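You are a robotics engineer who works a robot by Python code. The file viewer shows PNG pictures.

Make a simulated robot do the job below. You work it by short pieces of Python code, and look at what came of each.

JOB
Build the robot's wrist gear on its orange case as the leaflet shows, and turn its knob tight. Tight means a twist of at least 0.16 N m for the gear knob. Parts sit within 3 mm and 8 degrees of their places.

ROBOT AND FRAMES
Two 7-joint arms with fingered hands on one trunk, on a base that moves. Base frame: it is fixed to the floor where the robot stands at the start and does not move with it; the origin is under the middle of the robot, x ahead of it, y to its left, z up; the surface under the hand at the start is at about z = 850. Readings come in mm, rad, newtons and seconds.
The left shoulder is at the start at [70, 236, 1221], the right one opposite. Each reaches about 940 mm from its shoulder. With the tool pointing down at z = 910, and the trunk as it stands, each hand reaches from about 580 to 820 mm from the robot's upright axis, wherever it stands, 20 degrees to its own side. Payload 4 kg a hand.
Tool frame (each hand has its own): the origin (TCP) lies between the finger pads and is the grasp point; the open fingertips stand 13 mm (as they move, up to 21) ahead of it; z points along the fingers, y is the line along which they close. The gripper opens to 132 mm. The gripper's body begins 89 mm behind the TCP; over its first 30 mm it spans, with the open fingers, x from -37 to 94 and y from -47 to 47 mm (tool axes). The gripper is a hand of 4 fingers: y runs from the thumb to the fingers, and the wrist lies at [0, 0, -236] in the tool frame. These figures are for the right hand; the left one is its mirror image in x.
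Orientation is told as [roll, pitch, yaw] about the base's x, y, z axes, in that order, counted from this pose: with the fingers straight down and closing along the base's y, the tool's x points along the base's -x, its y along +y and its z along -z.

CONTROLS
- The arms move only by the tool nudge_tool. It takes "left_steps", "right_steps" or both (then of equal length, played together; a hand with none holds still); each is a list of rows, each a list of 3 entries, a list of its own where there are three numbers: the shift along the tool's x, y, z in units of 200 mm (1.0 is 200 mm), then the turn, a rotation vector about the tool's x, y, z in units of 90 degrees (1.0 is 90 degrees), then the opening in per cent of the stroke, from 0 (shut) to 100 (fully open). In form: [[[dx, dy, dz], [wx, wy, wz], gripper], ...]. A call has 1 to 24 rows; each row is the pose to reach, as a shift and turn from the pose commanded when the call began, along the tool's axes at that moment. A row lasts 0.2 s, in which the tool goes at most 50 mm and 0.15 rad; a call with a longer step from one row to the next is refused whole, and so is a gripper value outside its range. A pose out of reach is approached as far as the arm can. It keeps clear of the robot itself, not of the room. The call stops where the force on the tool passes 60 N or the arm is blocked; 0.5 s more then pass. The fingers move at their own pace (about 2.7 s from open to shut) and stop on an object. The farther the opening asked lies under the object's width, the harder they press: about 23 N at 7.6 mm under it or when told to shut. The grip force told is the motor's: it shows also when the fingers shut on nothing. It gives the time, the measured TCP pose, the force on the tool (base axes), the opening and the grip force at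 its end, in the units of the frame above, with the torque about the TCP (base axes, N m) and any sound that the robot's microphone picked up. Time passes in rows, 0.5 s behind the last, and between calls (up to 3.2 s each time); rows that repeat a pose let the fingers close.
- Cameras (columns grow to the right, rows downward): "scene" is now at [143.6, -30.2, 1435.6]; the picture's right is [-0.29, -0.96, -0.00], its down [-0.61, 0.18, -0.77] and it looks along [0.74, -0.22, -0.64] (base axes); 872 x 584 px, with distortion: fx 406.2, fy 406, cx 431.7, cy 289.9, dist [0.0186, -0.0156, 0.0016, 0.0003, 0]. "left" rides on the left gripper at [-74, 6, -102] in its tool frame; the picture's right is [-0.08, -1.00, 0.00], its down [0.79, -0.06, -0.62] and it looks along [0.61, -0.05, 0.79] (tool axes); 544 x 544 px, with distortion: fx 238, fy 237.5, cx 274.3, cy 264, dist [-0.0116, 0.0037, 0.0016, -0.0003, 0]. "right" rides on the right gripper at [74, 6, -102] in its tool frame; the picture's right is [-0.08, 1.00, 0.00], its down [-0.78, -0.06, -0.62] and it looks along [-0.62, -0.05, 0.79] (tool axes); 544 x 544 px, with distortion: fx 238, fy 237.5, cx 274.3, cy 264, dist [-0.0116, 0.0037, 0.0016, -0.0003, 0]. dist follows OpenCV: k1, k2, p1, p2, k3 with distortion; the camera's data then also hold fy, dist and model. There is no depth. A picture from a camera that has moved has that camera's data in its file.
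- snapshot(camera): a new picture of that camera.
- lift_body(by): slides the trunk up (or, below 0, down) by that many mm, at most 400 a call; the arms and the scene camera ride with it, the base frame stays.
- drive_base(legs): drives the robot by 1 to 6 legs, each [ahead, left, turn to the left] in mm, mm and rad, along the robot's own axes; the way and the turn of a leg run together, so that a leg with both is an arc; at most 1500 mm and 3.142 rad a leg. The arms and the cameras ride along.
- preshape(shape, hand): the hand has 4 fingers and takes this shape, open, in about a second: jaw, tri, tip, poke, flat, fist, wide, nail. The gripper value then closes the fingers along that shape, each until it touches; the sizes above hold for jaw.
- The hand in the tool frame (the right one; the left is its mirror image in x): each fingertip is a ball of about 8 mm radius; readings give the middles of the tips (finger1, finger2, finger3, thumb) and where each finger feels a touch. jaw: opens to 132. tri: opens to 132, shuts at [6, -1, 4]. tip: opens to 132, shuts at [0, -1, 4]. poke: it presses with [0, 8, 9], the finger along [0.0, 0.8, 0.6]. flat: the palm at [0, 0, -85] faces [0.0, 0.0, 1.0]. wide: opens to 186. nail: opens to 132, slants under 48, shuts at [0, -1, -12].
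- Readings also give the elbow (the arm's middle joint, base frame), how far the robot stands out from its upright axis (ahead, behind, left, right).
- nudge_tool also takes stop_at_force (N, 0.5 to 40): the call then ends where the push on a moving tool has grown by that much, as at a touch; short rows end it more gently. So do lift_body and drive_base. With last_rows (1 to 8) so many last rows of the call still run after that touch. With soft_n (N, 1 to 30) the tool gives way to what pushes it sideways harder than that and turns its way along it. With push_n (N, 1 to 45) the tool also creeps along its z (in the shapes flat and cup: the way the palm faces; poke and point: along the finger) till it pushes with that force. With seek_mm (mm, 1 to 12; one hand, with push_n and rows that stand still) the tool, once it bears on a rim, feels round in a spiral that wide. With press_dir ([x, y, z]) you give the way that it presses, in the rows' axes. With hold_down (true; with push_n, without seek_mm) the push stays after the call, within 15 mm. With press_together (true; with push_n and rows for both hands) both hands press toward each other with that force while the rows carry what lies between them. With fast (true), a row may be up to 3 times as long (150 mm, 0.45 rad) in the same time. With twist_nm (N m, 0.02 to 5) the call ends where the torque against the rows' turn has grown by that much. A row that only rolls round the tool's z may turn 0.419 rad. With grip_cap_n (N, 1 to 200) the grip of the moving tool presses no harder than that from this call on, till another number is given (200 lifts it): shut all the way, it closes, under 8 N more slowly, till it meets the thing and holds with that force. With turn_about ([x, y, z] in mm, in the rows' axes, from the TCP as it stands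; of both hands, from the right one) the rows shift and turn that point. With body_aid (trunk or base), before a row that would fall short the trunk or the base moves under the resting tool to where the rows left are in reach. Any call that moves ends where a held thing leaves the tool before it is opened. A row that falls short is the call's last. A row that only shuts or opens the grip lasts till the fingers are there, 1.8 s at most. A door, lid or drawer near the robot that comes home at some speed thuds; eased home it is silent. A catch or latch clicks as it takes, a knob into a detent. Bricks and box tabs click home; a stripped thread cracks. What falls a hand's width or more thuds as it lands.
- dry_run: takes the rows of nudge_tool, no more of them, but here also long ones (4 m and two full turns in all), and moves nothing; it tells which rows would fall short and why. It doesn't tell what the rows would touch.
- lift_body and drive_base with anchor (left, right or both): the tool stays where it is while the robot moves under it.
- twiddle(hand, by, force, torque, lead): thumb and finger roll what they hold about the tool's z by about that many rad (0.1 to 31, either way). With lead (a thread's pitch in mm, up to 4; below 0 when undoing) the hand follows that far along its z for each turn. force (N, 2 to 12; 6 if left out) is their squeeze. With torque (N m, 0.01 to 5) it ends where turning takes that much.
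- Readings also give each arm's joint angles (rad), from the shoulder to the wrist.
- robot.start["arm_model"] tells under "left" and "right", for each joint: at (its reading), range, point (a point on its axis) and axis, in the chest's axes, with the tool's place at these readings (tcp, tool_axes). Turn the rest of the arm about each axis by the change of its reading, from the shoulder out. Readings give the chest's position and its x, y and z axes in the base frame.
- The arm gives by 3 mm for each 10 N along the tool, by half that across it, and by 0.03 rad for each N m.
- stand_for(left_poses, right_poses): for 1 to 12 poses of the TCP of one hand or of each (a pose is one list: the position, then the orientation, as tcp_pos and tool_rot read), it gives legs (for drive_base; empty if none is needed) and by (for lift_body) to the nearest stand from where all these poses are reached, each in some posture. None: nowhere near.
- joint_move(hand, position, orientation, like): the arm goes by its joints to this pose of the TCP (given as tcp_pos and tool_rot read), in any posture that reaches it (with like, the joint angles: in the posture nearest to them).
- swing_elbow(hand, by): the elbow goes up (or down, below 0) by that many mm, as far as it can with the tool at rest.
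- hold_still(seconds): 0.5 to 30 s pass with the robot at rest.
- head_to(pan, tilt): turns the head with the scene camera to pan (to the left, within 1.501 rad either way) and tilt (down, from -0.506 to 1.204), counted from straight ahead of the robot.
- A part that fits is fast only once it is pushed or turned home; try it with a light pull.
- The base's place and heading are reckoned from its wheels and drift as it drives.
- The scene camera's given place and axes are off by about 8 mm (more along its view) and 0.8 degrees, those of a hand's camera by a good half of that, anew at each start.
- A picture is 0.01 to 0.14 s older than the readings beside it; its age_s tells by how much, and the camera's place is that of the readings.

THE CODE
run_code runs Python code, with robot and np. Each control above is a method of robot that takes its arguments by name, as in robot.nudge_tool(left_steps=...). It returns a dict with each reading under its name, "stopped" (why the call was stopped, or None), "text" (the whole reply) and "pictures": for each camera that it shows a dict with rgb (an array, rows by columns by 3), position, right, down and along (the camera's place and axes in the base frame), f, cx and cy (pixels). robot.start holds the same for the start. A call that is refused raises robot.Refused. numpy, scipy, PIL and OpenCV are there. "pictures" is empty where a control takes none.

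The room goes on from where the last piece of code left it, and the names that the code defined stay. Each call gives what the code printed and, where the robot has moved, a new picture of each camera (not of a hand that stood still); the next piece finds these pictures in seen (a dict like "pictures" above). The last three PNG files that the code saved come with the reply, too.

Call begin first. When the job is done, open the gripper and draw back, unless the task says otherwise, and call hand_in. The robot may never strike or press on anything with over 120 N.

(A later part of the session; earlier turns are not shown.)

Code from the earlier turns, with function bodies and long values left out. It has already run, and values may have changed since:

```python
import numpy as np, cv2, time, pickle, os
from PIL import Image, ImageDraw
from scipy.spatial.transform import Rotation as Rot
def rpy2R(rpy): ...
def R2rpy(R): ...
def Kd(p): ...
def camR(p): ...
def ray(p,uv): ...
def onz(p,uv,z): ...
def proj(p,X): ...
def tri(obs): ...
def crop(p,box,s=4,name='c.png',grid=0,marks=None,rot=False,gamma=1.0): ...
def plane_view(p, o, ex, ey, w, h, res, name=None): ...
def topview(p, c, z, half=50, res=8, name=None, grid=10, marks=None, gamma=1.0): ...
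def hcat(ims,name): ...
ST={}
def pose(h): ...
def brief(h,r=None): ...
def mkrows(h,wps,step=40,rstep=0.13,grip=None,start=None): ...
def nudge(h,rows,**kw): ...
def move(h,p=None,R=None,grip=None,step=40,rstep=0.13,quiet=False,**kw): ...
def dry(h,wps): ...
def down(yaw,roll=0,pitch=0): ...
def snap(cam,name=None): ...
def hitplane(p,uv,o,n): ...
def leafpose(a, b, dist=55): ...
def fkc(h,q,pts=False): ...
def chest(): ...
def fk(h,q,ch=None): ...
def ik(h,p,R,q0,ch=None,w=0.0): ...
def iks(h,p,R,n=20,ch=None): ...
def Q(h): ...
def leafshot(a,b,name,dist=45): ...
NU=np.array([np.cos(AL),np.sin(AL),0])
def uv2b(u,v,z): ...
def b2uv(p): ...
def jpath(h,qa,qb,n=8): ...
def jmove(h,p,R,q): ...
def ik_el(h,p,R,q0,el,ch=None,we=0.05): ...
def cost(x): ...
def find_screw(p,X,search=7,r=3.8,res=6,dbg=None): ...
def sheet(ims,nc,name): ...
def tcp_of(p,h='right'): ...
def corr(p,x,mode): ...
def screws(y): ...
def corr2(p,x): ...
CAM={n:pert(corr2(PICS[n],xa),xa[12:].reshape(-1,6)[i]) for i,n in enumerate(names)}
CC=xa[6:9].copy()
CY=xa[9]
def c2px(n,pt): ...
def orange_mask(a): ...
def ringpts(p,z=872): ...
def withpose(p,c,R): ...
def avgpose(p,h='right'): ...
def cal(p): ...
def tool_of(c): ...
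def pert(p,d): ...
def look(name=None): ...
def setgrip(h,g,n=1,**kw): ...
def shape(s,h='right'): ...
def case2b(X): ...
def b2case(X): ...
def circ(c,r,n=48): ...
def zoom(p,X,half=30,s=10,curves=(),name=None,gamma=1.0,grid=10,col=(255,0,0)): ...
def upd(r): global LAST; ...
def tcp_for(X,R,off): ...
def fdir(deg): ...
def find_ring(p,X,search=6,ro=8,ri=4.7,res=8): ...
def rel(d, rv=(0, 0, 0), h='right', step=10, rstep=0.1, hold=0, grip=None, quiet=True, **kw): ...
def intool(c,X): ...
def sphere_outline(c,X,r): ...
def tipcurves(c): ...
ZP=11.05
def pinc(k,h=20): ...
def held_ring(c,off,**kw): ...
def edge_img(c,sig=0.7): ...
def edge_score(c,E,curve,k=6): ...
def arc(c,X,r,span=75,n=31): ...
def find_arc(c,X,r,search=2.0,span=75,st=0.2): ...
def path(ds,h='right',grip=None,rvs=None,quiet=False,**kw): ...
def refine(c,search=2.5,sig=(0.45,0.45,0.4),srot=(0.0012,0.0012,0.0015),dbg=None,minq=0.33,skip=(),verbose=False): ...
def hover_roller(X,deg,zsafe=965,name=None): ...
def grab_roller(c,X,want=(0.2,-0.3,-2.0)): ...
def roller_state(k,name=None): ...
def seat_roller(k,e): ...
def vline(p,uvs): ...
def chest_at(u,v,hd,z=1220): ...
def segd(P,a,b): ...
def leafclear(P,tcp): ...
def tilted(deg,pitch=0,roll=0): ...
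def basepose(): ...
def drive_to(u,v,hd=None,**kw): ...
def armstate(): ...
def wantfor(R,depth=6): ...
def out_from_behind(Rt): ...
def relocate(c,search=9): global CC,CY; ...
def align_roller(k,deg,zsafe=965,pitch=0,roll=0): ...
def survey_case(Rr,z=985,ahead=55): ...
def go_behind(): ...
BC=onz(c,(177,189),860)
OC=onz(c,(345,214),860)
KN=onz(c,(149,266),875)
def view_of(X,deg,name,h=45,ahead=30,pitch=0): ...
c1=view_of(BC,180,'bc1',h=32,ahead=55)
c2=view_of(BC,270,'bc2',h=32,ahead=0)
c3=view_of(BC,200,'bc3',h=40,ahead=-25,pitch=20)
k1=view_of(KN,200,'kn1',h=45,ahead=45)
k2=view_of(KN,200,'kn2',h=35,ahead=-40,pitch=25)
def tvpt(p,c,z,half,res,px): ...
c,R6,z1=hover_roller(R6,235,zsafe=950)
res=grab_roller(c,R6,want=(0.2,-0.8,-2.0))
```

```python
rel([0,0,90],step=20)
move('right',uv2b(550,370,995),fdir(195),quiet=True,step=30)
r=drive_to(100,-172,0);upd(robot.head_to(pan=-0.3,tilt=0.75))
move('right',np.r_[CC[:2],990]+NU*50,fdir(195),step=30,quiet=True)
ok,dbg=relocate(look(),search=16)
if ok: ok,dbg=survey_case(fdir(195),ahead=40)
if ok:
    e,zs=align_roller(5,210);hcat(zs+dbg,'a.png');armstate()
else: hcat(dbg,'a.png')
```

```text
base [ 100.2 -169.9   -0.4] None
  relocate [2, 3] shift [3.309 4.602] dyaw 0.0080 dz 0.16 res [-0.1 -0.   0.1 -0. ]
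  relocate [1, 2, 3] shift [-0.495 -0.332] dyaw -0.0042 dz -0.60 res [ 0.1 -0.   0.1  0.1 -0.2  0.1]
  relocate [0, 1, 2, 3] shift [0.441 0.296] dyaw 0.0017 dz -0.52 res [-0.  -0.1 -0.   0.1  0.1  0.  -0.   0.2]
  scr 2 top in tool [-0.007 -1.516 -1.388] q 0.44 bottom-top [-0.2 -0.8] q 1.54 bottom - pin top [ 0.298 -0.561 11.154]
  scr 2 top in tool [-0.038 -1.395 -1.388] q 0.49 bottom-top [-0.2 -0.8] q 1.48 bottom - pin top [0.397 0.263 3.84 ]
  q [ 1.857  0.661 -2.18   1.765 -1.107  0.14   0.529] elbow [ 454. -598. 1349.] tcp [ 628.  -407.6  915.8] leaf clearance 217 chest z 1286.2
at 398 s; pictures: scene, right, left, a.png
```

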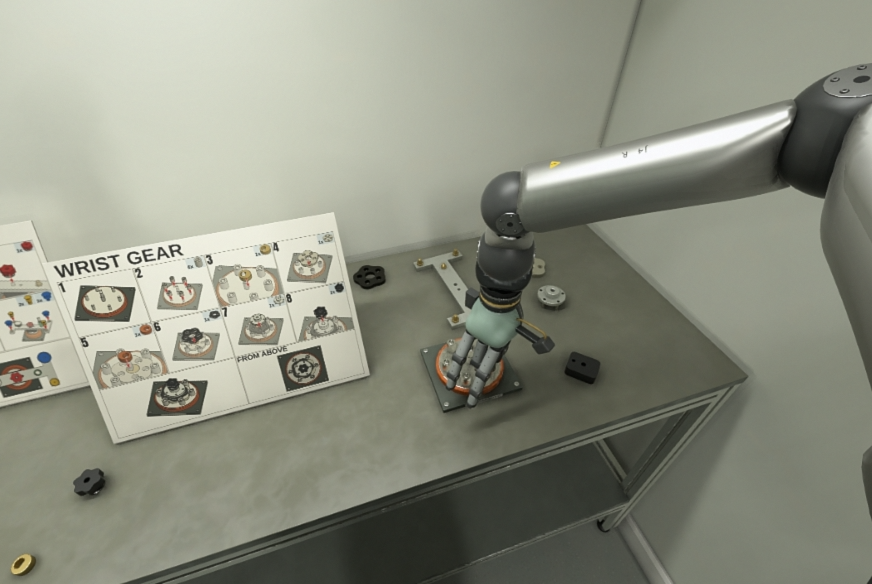

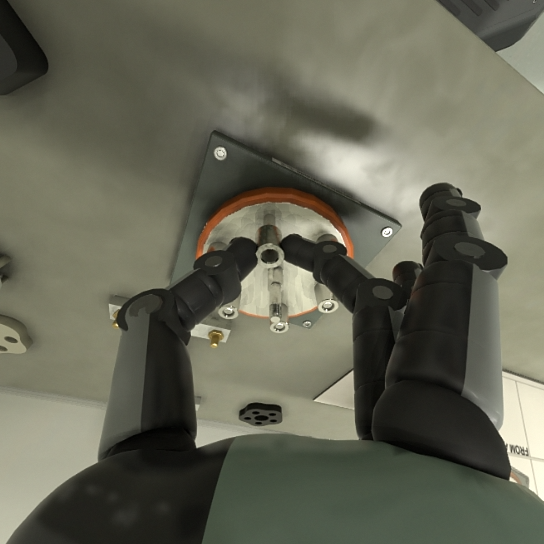

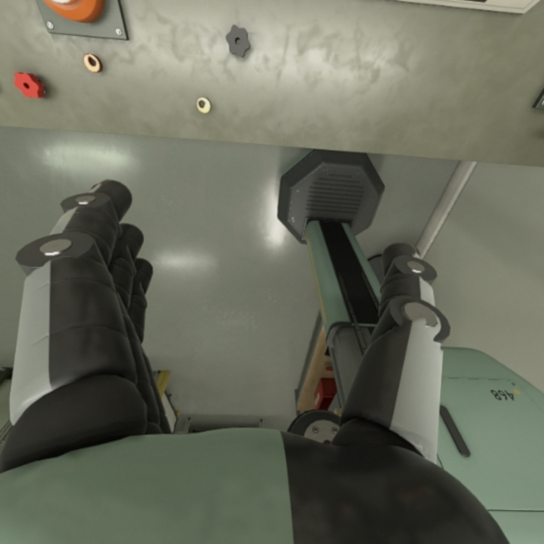

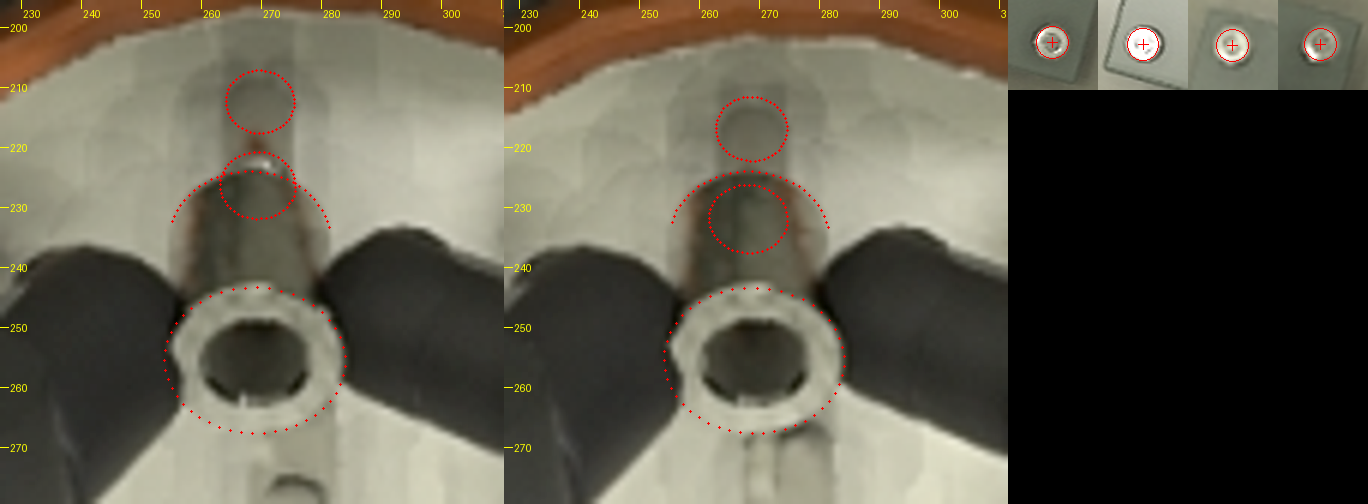

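```python
ok,zs=seat_roller(5,e)
if ok:
    setgrip('right',100)
    Rr=fdir(180);move('right',case2b([0,74,0])*[1,1,0]+[0,0,945],Rr,step=25,quiet=True);t1=refine(look('sh1'),verbose=True)
    move('right',case2b([0,70,0])*[1,1,0]+[0,0,925],Rr,step=15,quiet=True);t1b=refine(look('sh1b'),verbose=True)
    move('right',case2b([0,0,0])*[1,1,0]+[0,0,960],fdir(270),step=25,quiet=True)
    move('right',case2b([10,0,0])*[1,1,0]+[0,0,935],tilted(270,25),step=15,quiet=True);t2=refine(look('sh2'),verbose=True)
    move('right',case2b([0,0,0])*[1,1,0]+[0,0,960],fdir(180),step=25,quiet=True)
    move('right',case2b([0,-10,0])*[1,1,0]+[0,0,935],tilted(180,25),step=15,quiet=True);t3=refine(look('sh3'),verbose=True)
    S=case2b([0,0,ZP+20])
    hcat([topview(t1b,S,S[2],14,20,grid=5),zoom(t2,S,40,8),zoom(t3,S,40,8)],'a.png')
    hcat([zoom(x,S,90,5,[circ(case2b(pinc(k)),8) for k in range(6)]) for x in(t2,t3)],'b.png')
```

```text
>> stopped in row 18 (right hand): the force on the tool changed by as much as was asked; the commanded pose now lies on the row's line, as far along as the tool got
  went -22.6 of -23.8 F [1.4, -0.4, 1.5]
  scr 2 top in tool [-0.401 -1.49  -1.388] q 0.46 bottom-top [-0.2 -0.6] q 0.86 bottom - pin top [  0.367  -0.276 -18.944]
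  placed [-0.056  0.438 -0.   ] q 0.43
  refine screws [2, 3] d [ 0.11   0.126 -0.516] [ 0.633  0.016 -1.381] res [0.3 0.4]
  refine screws [2] d [-0.099 -0.277 -0.092] [-0.36   0.182 -0.198] res [0.1]
  refine screws [0, 1, 3] d [ 0.65   0.366 -0.935] [-0.532 -0.29  -1.069] res [0.2 0.2 0.2]
  refine screws [0, 1, 2, 3] d [ 0.074 -0.07  -0.378] [ 0.101 -0.172  0.147] res [0.1 0.1 0.1 0.2]
at 419 s; pictures: scene, right, a.png, b.png
```

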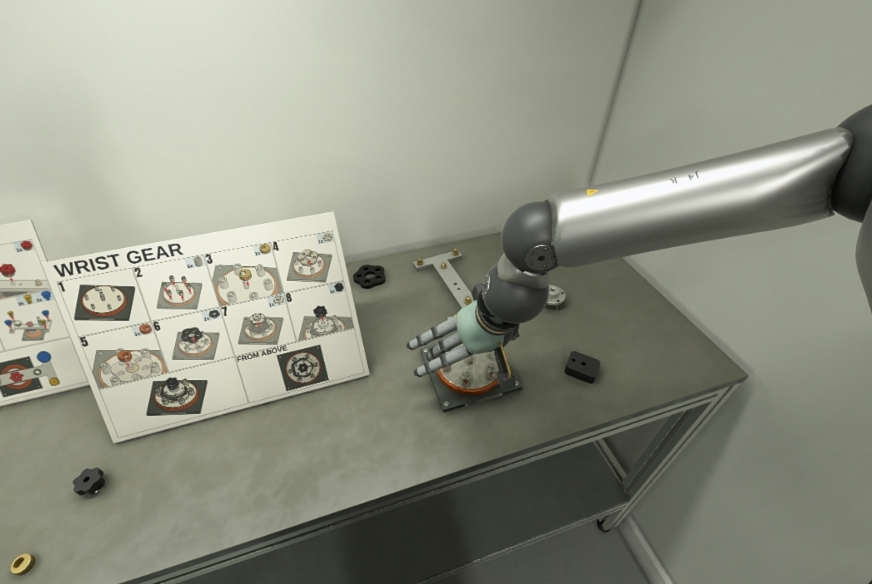

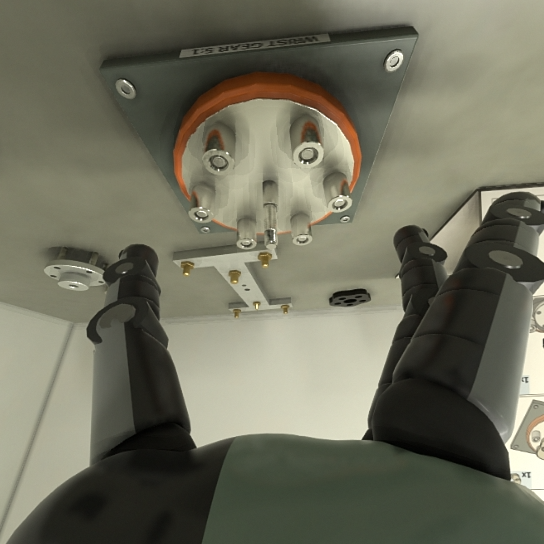

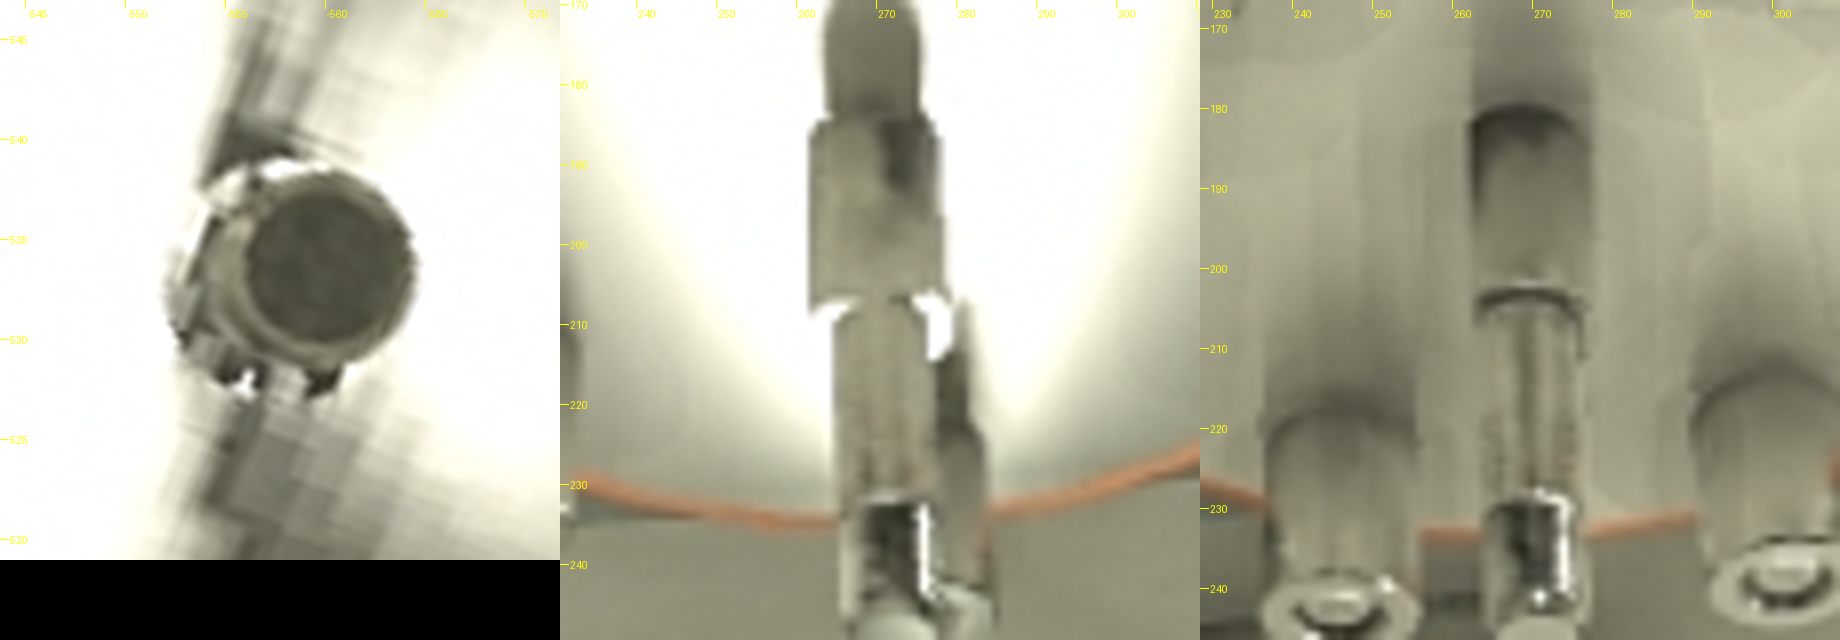

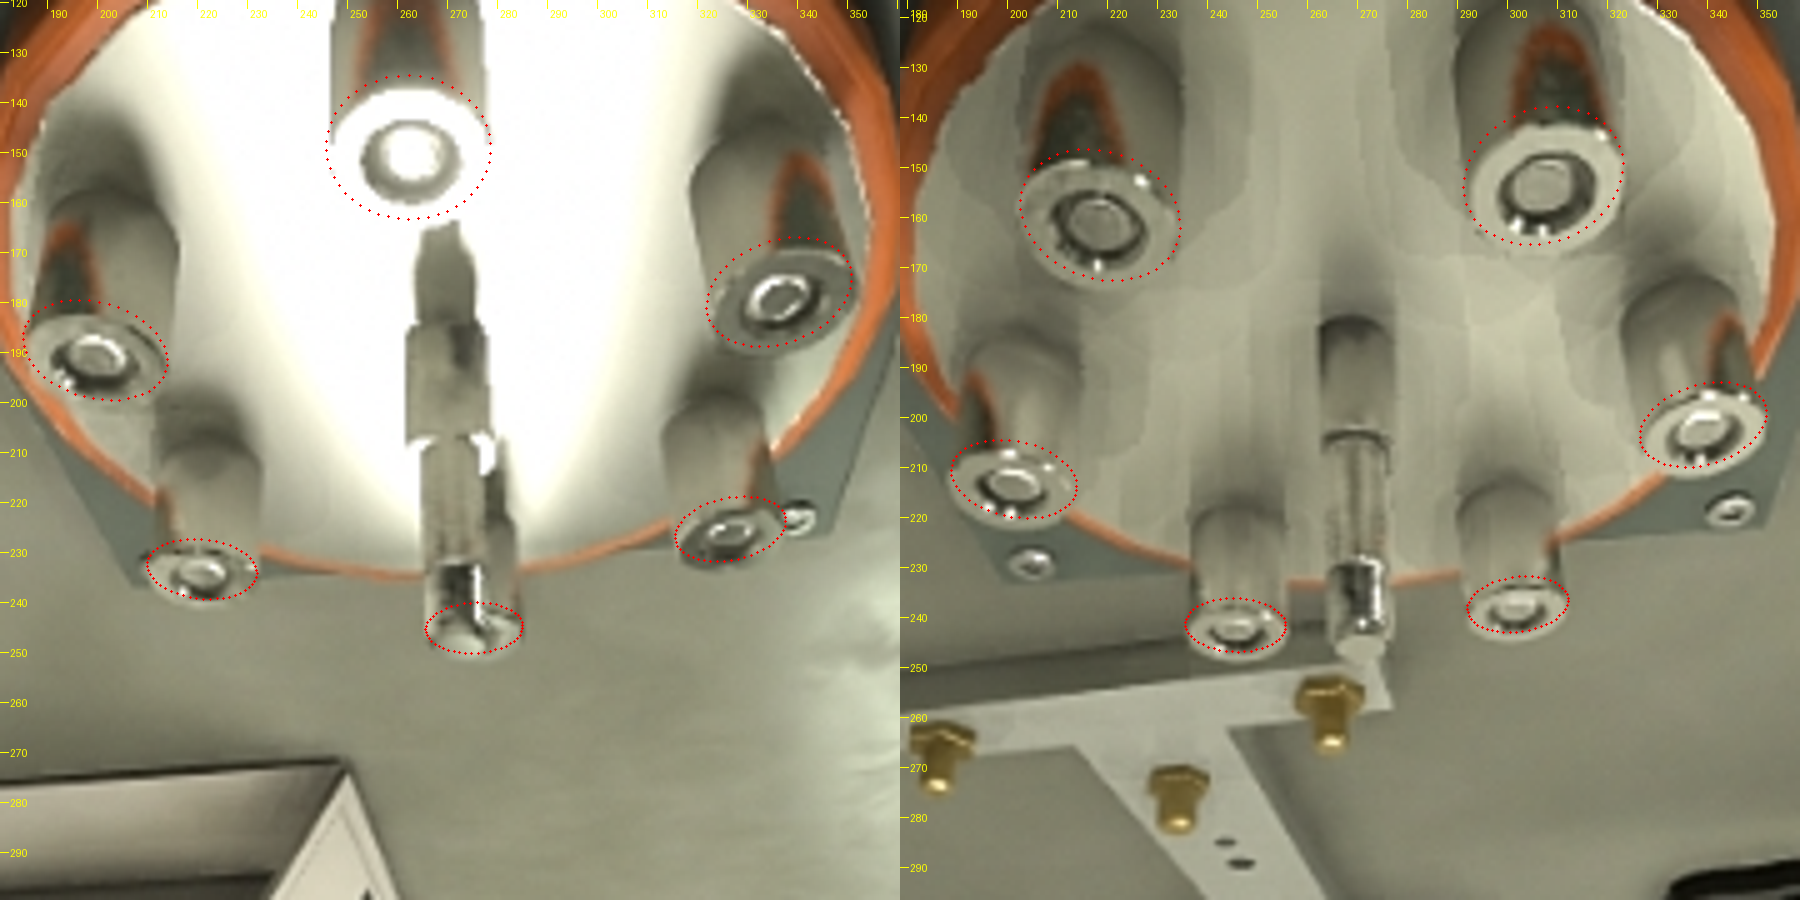

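```python
h18=r'''
from scipy.optimize import minimize
def rz(a): return Rot.from_euler('z',a).as_matrix()
def cam_curves(sgn,ro=11.75,rh=6.55,fl=4.65,e=3.0):
    # local frame: origin at the hole's axis, flat toward +x; sgn=+1 brass (body toward the flat)
    a=np.linspace(0,2*np.pi,49)[:-1];out=np.c_[sgn*e+ro*np.cos(a),ro*np.sin(a),0*a]
    b0=np.arccos(fl/rh);b=np.linspace(b0+.1,2*np.pi-b0-.1,26);hole=np.c_[rh*np.cos(b),rh*np.sin(b),0*b]
    yy=np.linspace(-1,1,13)*rh*np.sin(b0)*0.85;flat=np.c_[0*yy+fl,yy,0*yy]
    return [out,hole,flat]
def place(curves,X,th,Rt=None):
    M=rz(th) if Rt is None else Rt@rz(th)
    return [np.array(X)+cv@M.T for cv in curves]
def model_score(c,E,cvs,w=None):
    n=np.array([len(cv) for cv in cvs],float) if w is None else np.array(w,float)
    return sum(ni*edge_score(c,E,cv) for ni,cv in zip(n,cvs))/n.sum()
def fit_model(c,curves,X,th,w=None,dxy=1.5,dth=0.15,nth=5):
    X=np.array(X,float);best=None
    E=edge_img(c,1.5)
    cand=[(model_score(c,E,place(curves,X+[a,b,0],th+t),w),a,b,t) for a in np.linspace(-dxy,dxy,3) for b in np.linspace(-dxy,dxy,3) for t in np.linspace(-dth,dth,nth)]
    cand.sort(reverse=True);x=np.array(cand[0][1:])*[1,1,10]
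    for sig in(1.5,0.7):
        E=edge_img(c,sig)
        o=minimize(lambda x:-model_score(c,E,place(curves,X+[x[0],x[1],0],th+x[2]/10),w),x,method='Nelder-Mead',options=dict(xatol=0.01,fatol=1e-4,initial_simplex=np.vstack([x,x+np.eye(3)*0.5*sig])))
        x=o.x
    return X+[x[0],x[1],0],th+x[2]/10,-o.fun
def draw_top(c,X,cvs,half=20,res=14,gamma=1.0,z=None):
    z=X[2] if z is None else z
    im=topview(c,X,z,half,res,grid=5 if half<25 else 10,gamma=gamma);d=ImageDraw.Draw(im)
    for cv in cvs:
        P=onz(c,proj(c,cv),z)
        for q in P:
            x=(X[1]+half-q[1])*res;y=(X[0]+half-q[0])*res;d.ellipse([x-1.2,y-1.2,x+1.2,y+1.2],fill=(255,0,0))
    return im
def cdeg(th): return (np.degrees(th-CY)+180)%360-180
'''
open('h18.py','w').write(h18);exec(h18)
CB=cam_curves(1);ims=[]
for n in('bc1','bc2','bc3'):
    X,th,s_=fit_model(CAM[n],CB,[608.8,129,861],np.radians(-135));print(X,np.degrees(th),s_);ims.append(draw_top(CAM[n],X,place(CB,X,th)))
hcat(ims,'a.png');BCX,BCT=X,th
move('right',uv2b(600,-390,1000),fdir(200),step=30,quiet=True)
move('right',uv2b(560,-380,1000),fdir(220),step=30,quiet=True,grip=28)
r=drive_to(70,500,0);upd(robot.head_to(pan=-0.4,tilt=0.8))
c=look('e1');print(proj(c,BCX))
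```

```text
[608.555 129.037 861.   ] -134.86465328109227 2.120223454546447
[609.052 129.192 861.   ] -135.9822362048828 2.2482855112608187
[608.431 129.246 861.   ] -137.63669299036778 1.5969986307250286
base [ 69.6 507.9  -0.2] None
[259.012 186.366]
at 427 s; pictures: scene, right, left, a.png
```

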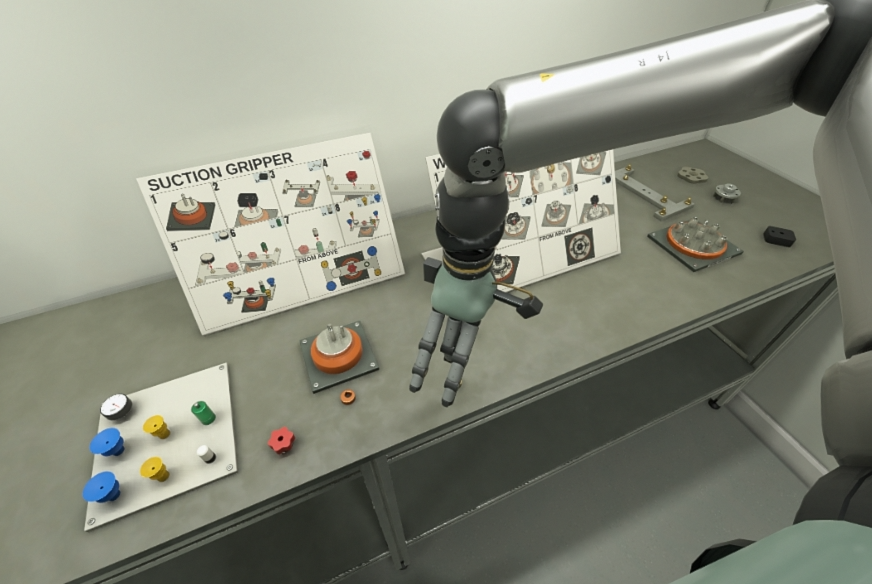

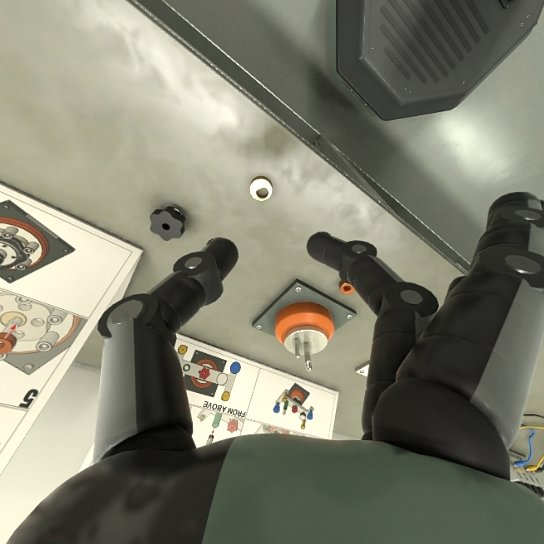

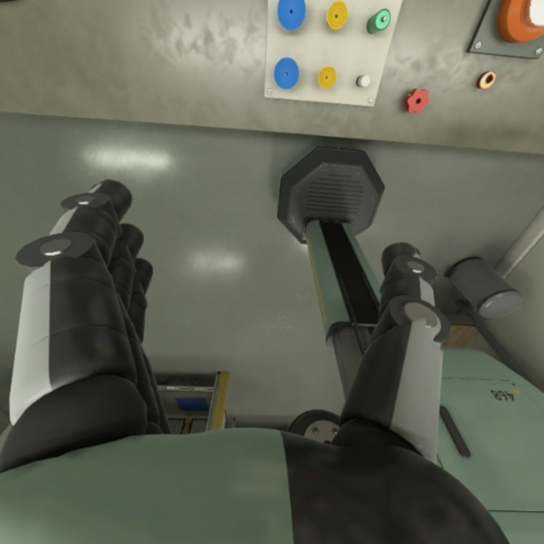

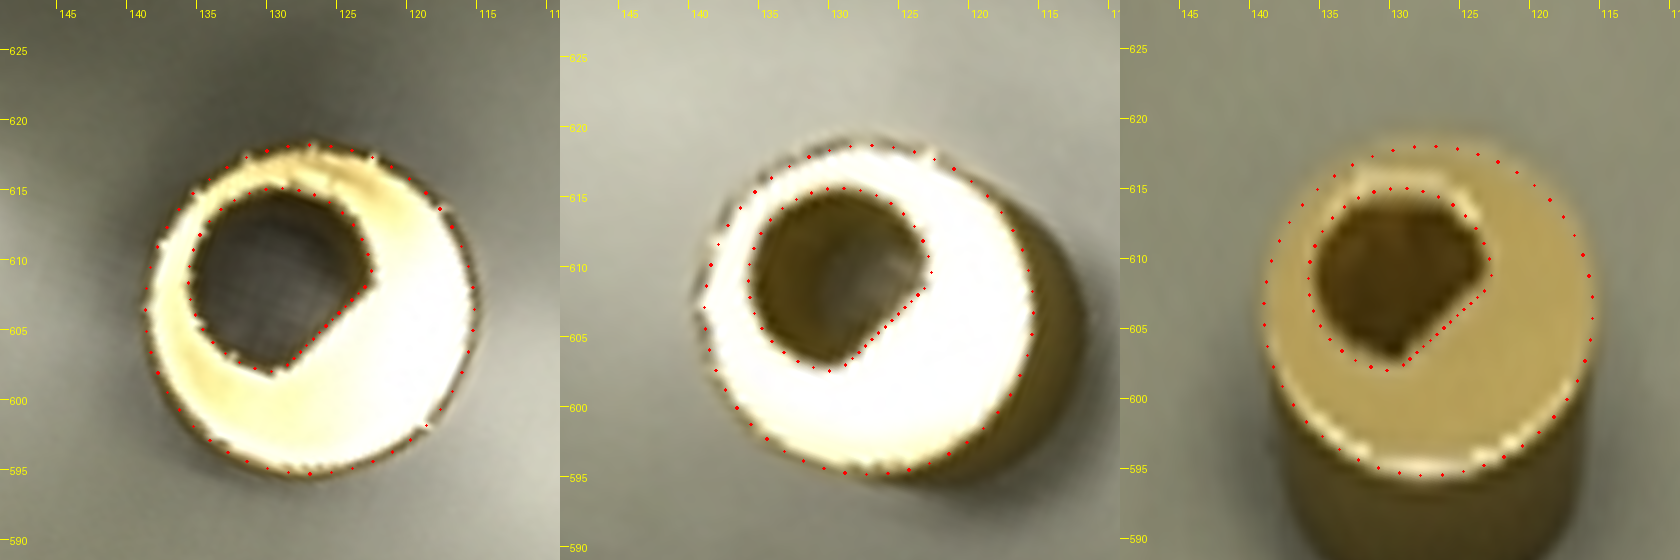

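```python
def xdir(th,roll=0,pitch=0): return down(th+np.pi,np.radians(roll),-np.radians(pitch))
BCX=onz(c,(261,189),861)-rz(BCT)@[3,0,0]
Rr=xdir(BCT)
move('right',np.r_[BCX[:2],940],Rr,step=25,quiet=True)
move('right',BCX+rz(BCT)@[3,0,0]+[0,0,25],Rr,step=15,quiet=True)
c=look('e2');BCX,BCT,s_=fit_model(c,CB,BCX,BCT,dxy=2.5);print(BCX,np.degrees(BCT),s_);z1=draw_top(c,BCX,place(CB,BCX,BCT))
cen=BCX+rz(BCT)@[3,0,0];t,R=tool_of(c);print(intool(c,cen))
rel(np.r_[(cen-R@[0,-0.5,0])[:2],869]-t,step=6,stop_at_force=4)
VERB=True
path([[0,0,-z] for z in np.arange(0.7,8.5,0.7)],stop_at_force=2)
VERB=False
c=look('e3');X,th,s_=fit_model(c,CB,BCX,BCT,dxy=0.7,dth=0.03);cen=X+rz(th)@[3,0,0];print(X,np.degrees(th),s_,intool(c,cen),tool_of(c)[0],ST['right_fingertips'])
hcat([z1,zoom(c,cen,50,6,place(CB,X,th))],'a.png')
```

```text
[613.118 133.188 861.   ] -131.03237949110186 2.263020209905086
[-1.688  0.692 24.968]
   >> stopped in row 11 (right hand): the force on the tool changed by as much as was asked; the commanded pose now lies on the row's line, as far along as the tool got
right pos [609.9, 132.8, 864.4] rot [0.0, -0.003, 0.744] F [-0.1, -0.5, 0.5] M [0.0, 0.03, 0.0] w 37.5 gf 0.1 stopped: stopped in row 11 (right hand): the force on the tool changed by as much as was asked; the commanded pose now lies on the row's line, as far along as the tool got
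[612.911 134.296 861.   ] -132.3134477031224 2.0608607004097874 [-0.107 -0.915  3.753] [610.187 132.672 864.754] [[23.6, 103.4, -11.6], [-0.4, 26.7, 5.7], [-23.2, 101.7, -12.0], [0.0, -26.9, 3.2]]
at 433 s; pictures: scene, right, a.png
```

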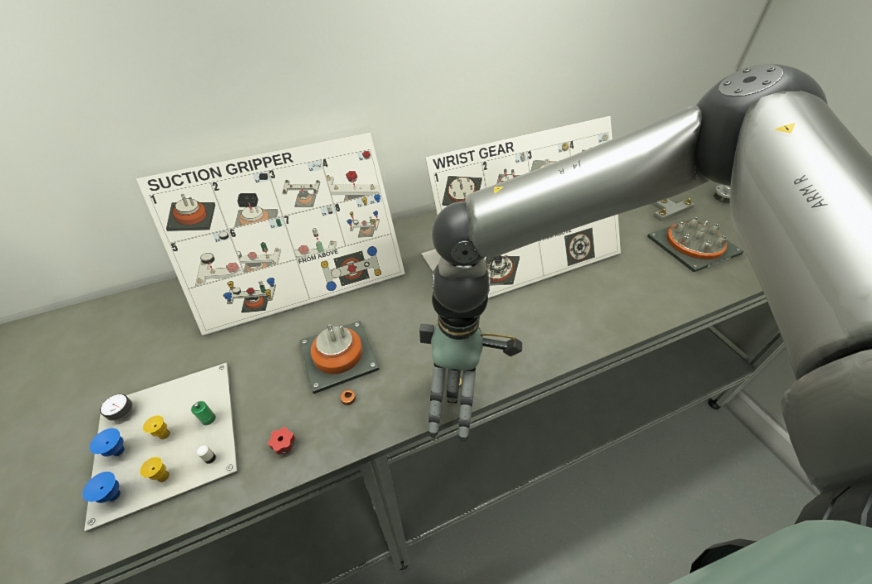

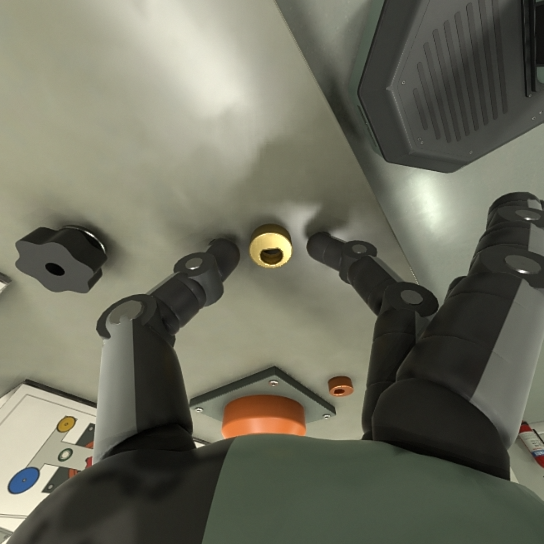

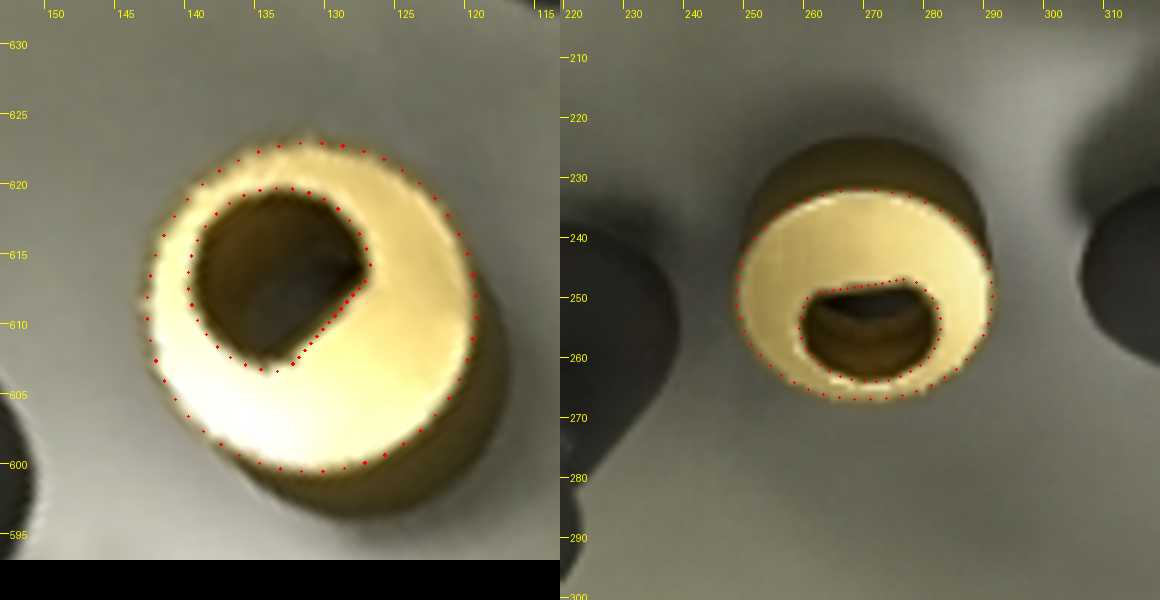

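```python
t,R=tool_of(c);yaw=np.arctan2(R[1,0],R[0,0]);d=(th-np.radians(-0.5)-yaw+np.pi)%(2*np.pi)-np.pi;print(np.degrees(d))
rel([0,0,2]);rel([0,0,0],rv=[0,0,d])
c=look();X,th,s_=fit_model(c,CB,X,th,dxy=0.7,dth=0.03);cen=X+rz(th)@[3,0,0];e=intool(c,cen);print(np.degrees(th),e)
t,R=tool_of(c);e=R@np.r_[e[:2]-[0,-0.7],0]
path([[e[0]*.8,e[1]*.8,-z] for z in np.arange(0.6,6,0.6)],stop_at_force=2)
c=look();X,th,s_=fit_model(c,CB,X,th,dxy=0.7,dth=0.03);cen=X+rz(th)@[3,0,0];print(np.degrees(th),intool(c,cen))
VERB=True
setgrip('right',0,1,grip_cap_n=8);brief('right');VERB=False
c=look('e4');X,th,s_=fit_model(c,CB,X,th,dxy=0.7,dth=0.03);cen=X+rz(th)@[3,0,0];print(np.degrees(th),s_,intool(c,cen),ST['right_fingertips'])
zoom(c,cen,50,8,place(CB,X,th),'a.png')
```

```text
5.556088195722518
-132.88025432385362 [ 0.467 -1.159  4.986]
   >> stopped in row 7 (right hand): the force on the tool changed by as much as was asked; the commanded pose now lies on the row's line, as far along as the tool got
right pos [609.6, 132.6, 864.1] rot [0.002, -0.002, 0.841] F [0.0, 1.1, 0.8] M [0.0, -0.02, 0.01] w 36.9 gf 0.1 stopped: stopped in row 7 (right hand): the force on the tool changed by as much as was asked; the commanded pose now lies on the row's line, as far along as the tool got
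-134.2836328870278 [-0.28  -0.945  3.393]
   >> right_touch: [-, [-1.1, 10.8, 5.6], -, [0.0, -14.3, 6.0]]
right pos [609.2, 133.2, 864.9] rot [0.002, -0.002, 0.841] F [0.7, -0.4, 1.1] M [-0.06, -0.02, -0.02] w 19.8 gf 8.4 stopped: None
-134.55371179379262 2.045405753468767 [ 0.114 -0.469  3.789] [[22.7, 91.8, -3.1], [0.0, 17.0, 5.1], [-23.5, 91.1, -2.5], [-0.9, -20.4, 4.5]]
at 438 s; pictures: scene, right, a.png
```

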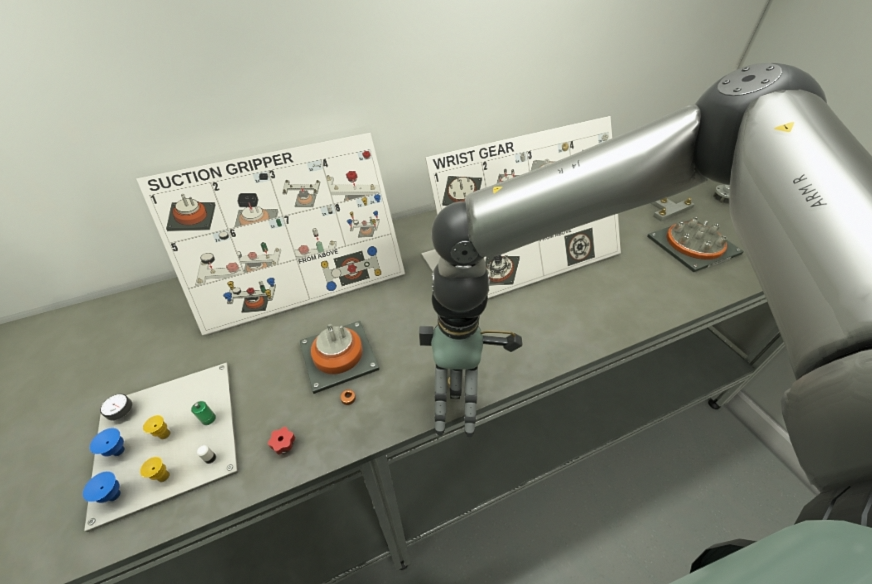

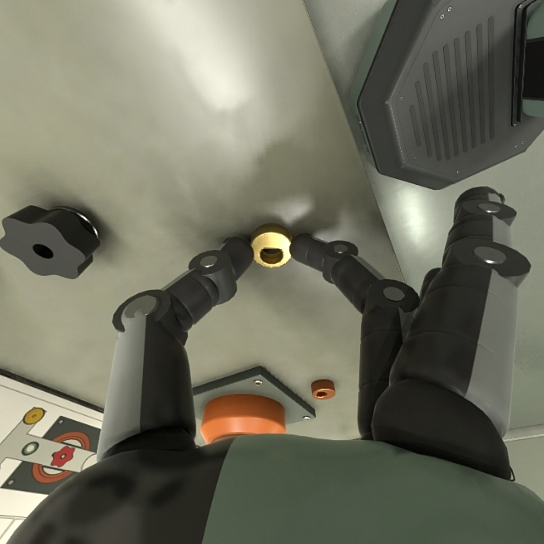

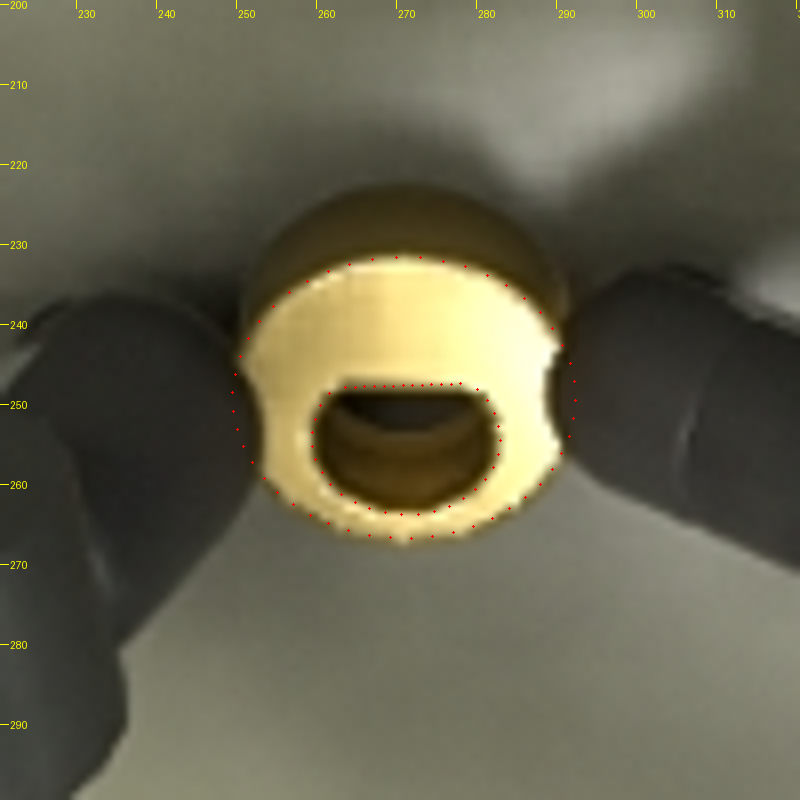

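```python
def held_model(c,curves,off,dth,w=None,**kw):
    t,R=tool_of(c);yaw=np.arctan2(R[1,0],R[0,0])
    X,th,s=fit_model(c,curves,t+R@np.array(off),yaw+dth,w=w,**kw)
    return X,th,intool(c,X),(th-yaw+np.pi)%(2*np.pi)-np.pi,s
t,R=tool_of(c);COFF=intool(c,X);CD=(th-np.arctan2(R[1,0],R[0,0])+np.pi)%(2*np.pi)-np.pi;print(COFF,np.degrees(CD))
rel([0,0,6],step=2);zs=[]
for i in range(3):
    c=look();X,th,o_,d_,s_=held_model(c,CB,COFF,CD,dxy=0.7,dth=0.03);print(o_,np.degrees(d_),s_,ST['right_width'],ST['right_fingertips'])
    zs.append(zoom(c,X,40,7,place(CB,X,th)+[arc(c,X+rz(th)@[3,0,0]-[0,0,10],11.75)]))
    if i<2: upd(robot.hold_still(seconds=5))
hcat(zs,'a.png')
```

```text
[-2.883 -0.613  3.793] -2.750707945411944
Traceback (most recent call last):
  File "code79", line 9, in <module>
    c=look();X,th,o_,d_,s_=held_model(c,CB,COFF,CD,dxy=0.7,dth=0.03);print(o_,np.degrees(d_),s_,ST['right_width'],ST['right_fingertips'])
                           ~~~~~~~~~~^^^^^^^^^^^^^^^^^^^^^^^^^^^^^^^
TypeError: held_model() got multiple values for argument 'dth'
at 439 s; pictures: scene, right
```

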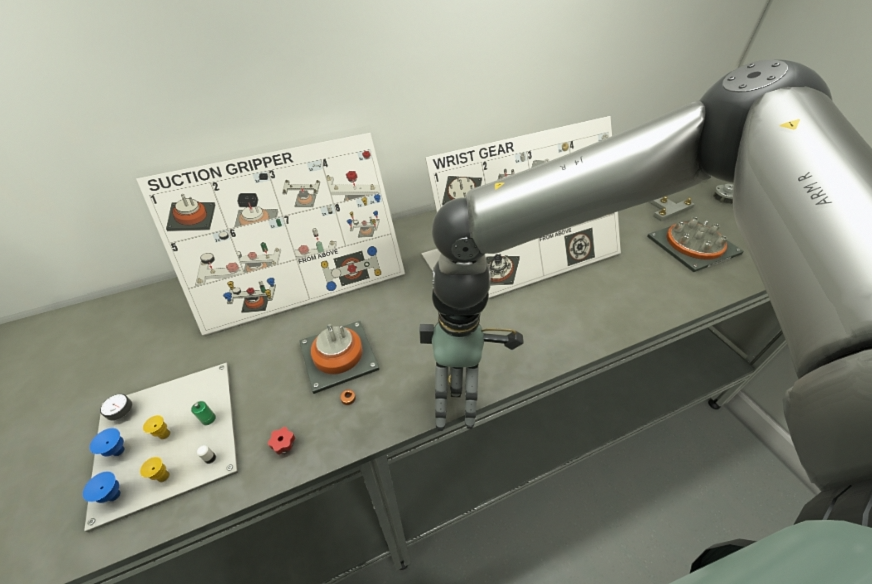

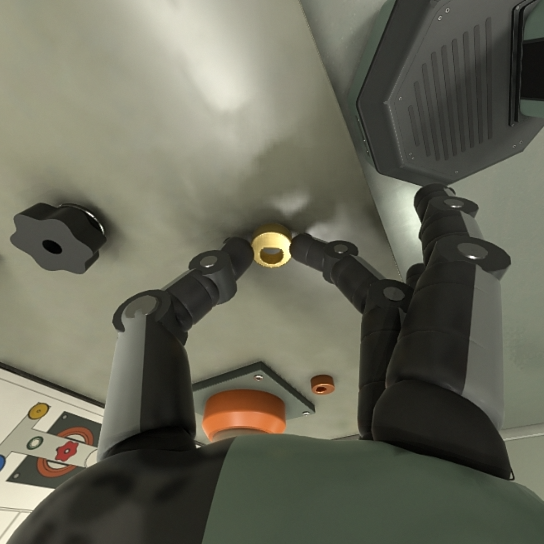

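```python
h19=r'''
def xdir(th,roll=0,pitch=0): return down(th+np.pi,np.radians(roll),-np.radians(pitch))
def wrap(a): return (a+np.pi)%(2*np.pi)-np.pi
def held_model(c,curves,off,d0,w=None,**kw):
    t,R=tool_of(c);yaw=np.arctan2(R[1,0],R[0,0])
    X,th,s=fit_model(c,curves,t+R@np.array(off),yaw+d0,w=w,**kw)
    return X,th,intool(c,X),wrap(th-yaw),s
'''
open('h19.py','w').write(h19);exec(h19);zs=[]
for i in range(3):
    c=look();X,th,o_,d_,s_=held_model(c,CB,COFF,CD,dxy=0.7,dth=0.03);print(o_,np.degrees(d_),s_,ST['right_width'],ST['right_fingertips'])
    zs.append(zoom(c,X,40,7,place(CB,X,th)+[arc(c,X+rz(th)@[3,0,0]-[0,0,10],11.75)]))
    if i<2: upd(robot.hold_still(seconds=5))
hcat(zs,'a.png')
```

```text
[-2.66  -0.553  3.793] -4.26809247008522 1.93270083502889 19.8 [[23.4, 78.2, 3.7], [0.0, 17.0, 5.1], [-23.0, 84.1, 0.8], [-0.4, -19.4, 3.0]]
[-2.69  -0.583  3.792] -4.926567367094366 1.9257922117951651 19.8 [[23.4, 78.2, 3.7], [0.0, 17.0, 5.1], [-22.8, 79.0, 2.3], [-0.4, -19.4, 3.0]]
[-2.686 -0.609  3.792] -3.6797695276934377 1.930015544920476 19.8 [[23.4, 78.2, 3.7], [0.0, 17.0, 5.1], [-22.8, 79.0, 2.3], [-0.4, -19.4, 3.0]]
at 449 s; pictures: scene, a.png
```

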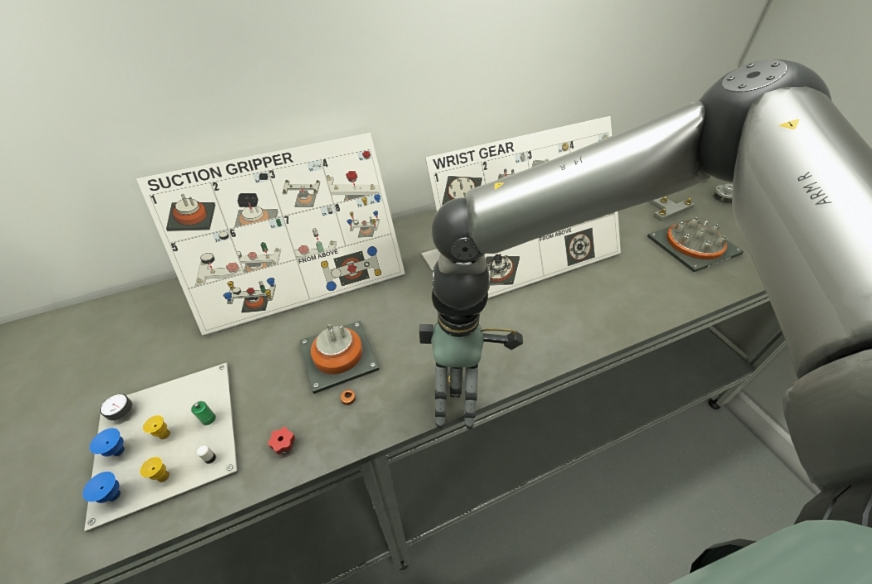

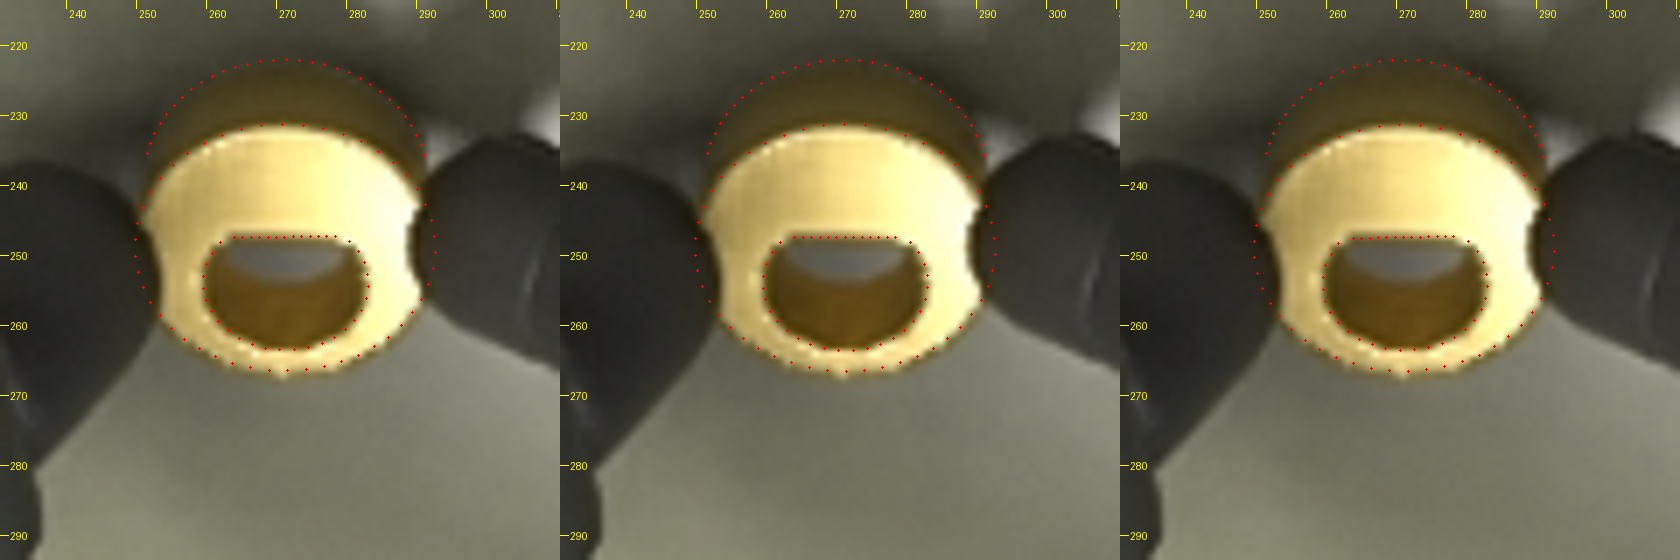

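```python
rel([0,0,105],step=12)
r=drive_to(100,-172,0);upd(robot.head_to(pan=-0.3,tilt=0.75))
Rr=xdir(CY-CD)
move('right',np.r_[CC[:2],985]-rz(CY)@[45,0,0],Rr,step=20,quiet=True)
ok,dbg=relocate(look(),search=16)
if ok: ok,dbg=survey_case(xdir(CY-CD),ahead=35)
c=refine(look('f0'),verbose=True);X,th,o_,d_,s_=held_model(c,CB,COFF,CD,dxy=0.7,dth=0.03);print(o_,np.degrees(d_),s_,ST['right_width']);armstate()
hcat([zoom(c,X,40,7,place(CB,X,th))]+dbg,'a.png')
```

```text
base [ 101.7 -168.1   -0.4] None
  relocate [1, 2] shift [1.024 4.495] dyaw -0.0005 dz 0.22 res [-0.1 -0.   0.1 -0. ]
  relocate [1, 2] shift [-0.194  0.023] dyaw -0.0008 dz -0.01 res [ 0. -0. -0.  0.]
  relocate [0, 1, 2, 3] shift [-0.195  0.549] dyaw -0.0020 dz -0.47 res [-0.   0.   0.   0.1  0.1  0.1 -0.1 -0.1]
  refine screws [0, 1, 2, 3] d [ 0.065 -0.249  0.434] [-0.147 -0.283  0.683] res [0.1 0.1 0.2 0.2]
[-2.487  0.15   3.792] -4.929776431285941 1.951485291482045 18.6
  q [ 1.941  0.518 -2.145  1.648 -1.162  0.288 -0.539] elbow [ 467. -550. 1384.] tcp [ 664.1 -359.2  971.9] leaf clearance 175 chest z 1284.0
at 459 s; pictures: scene, right, left, a.png
```

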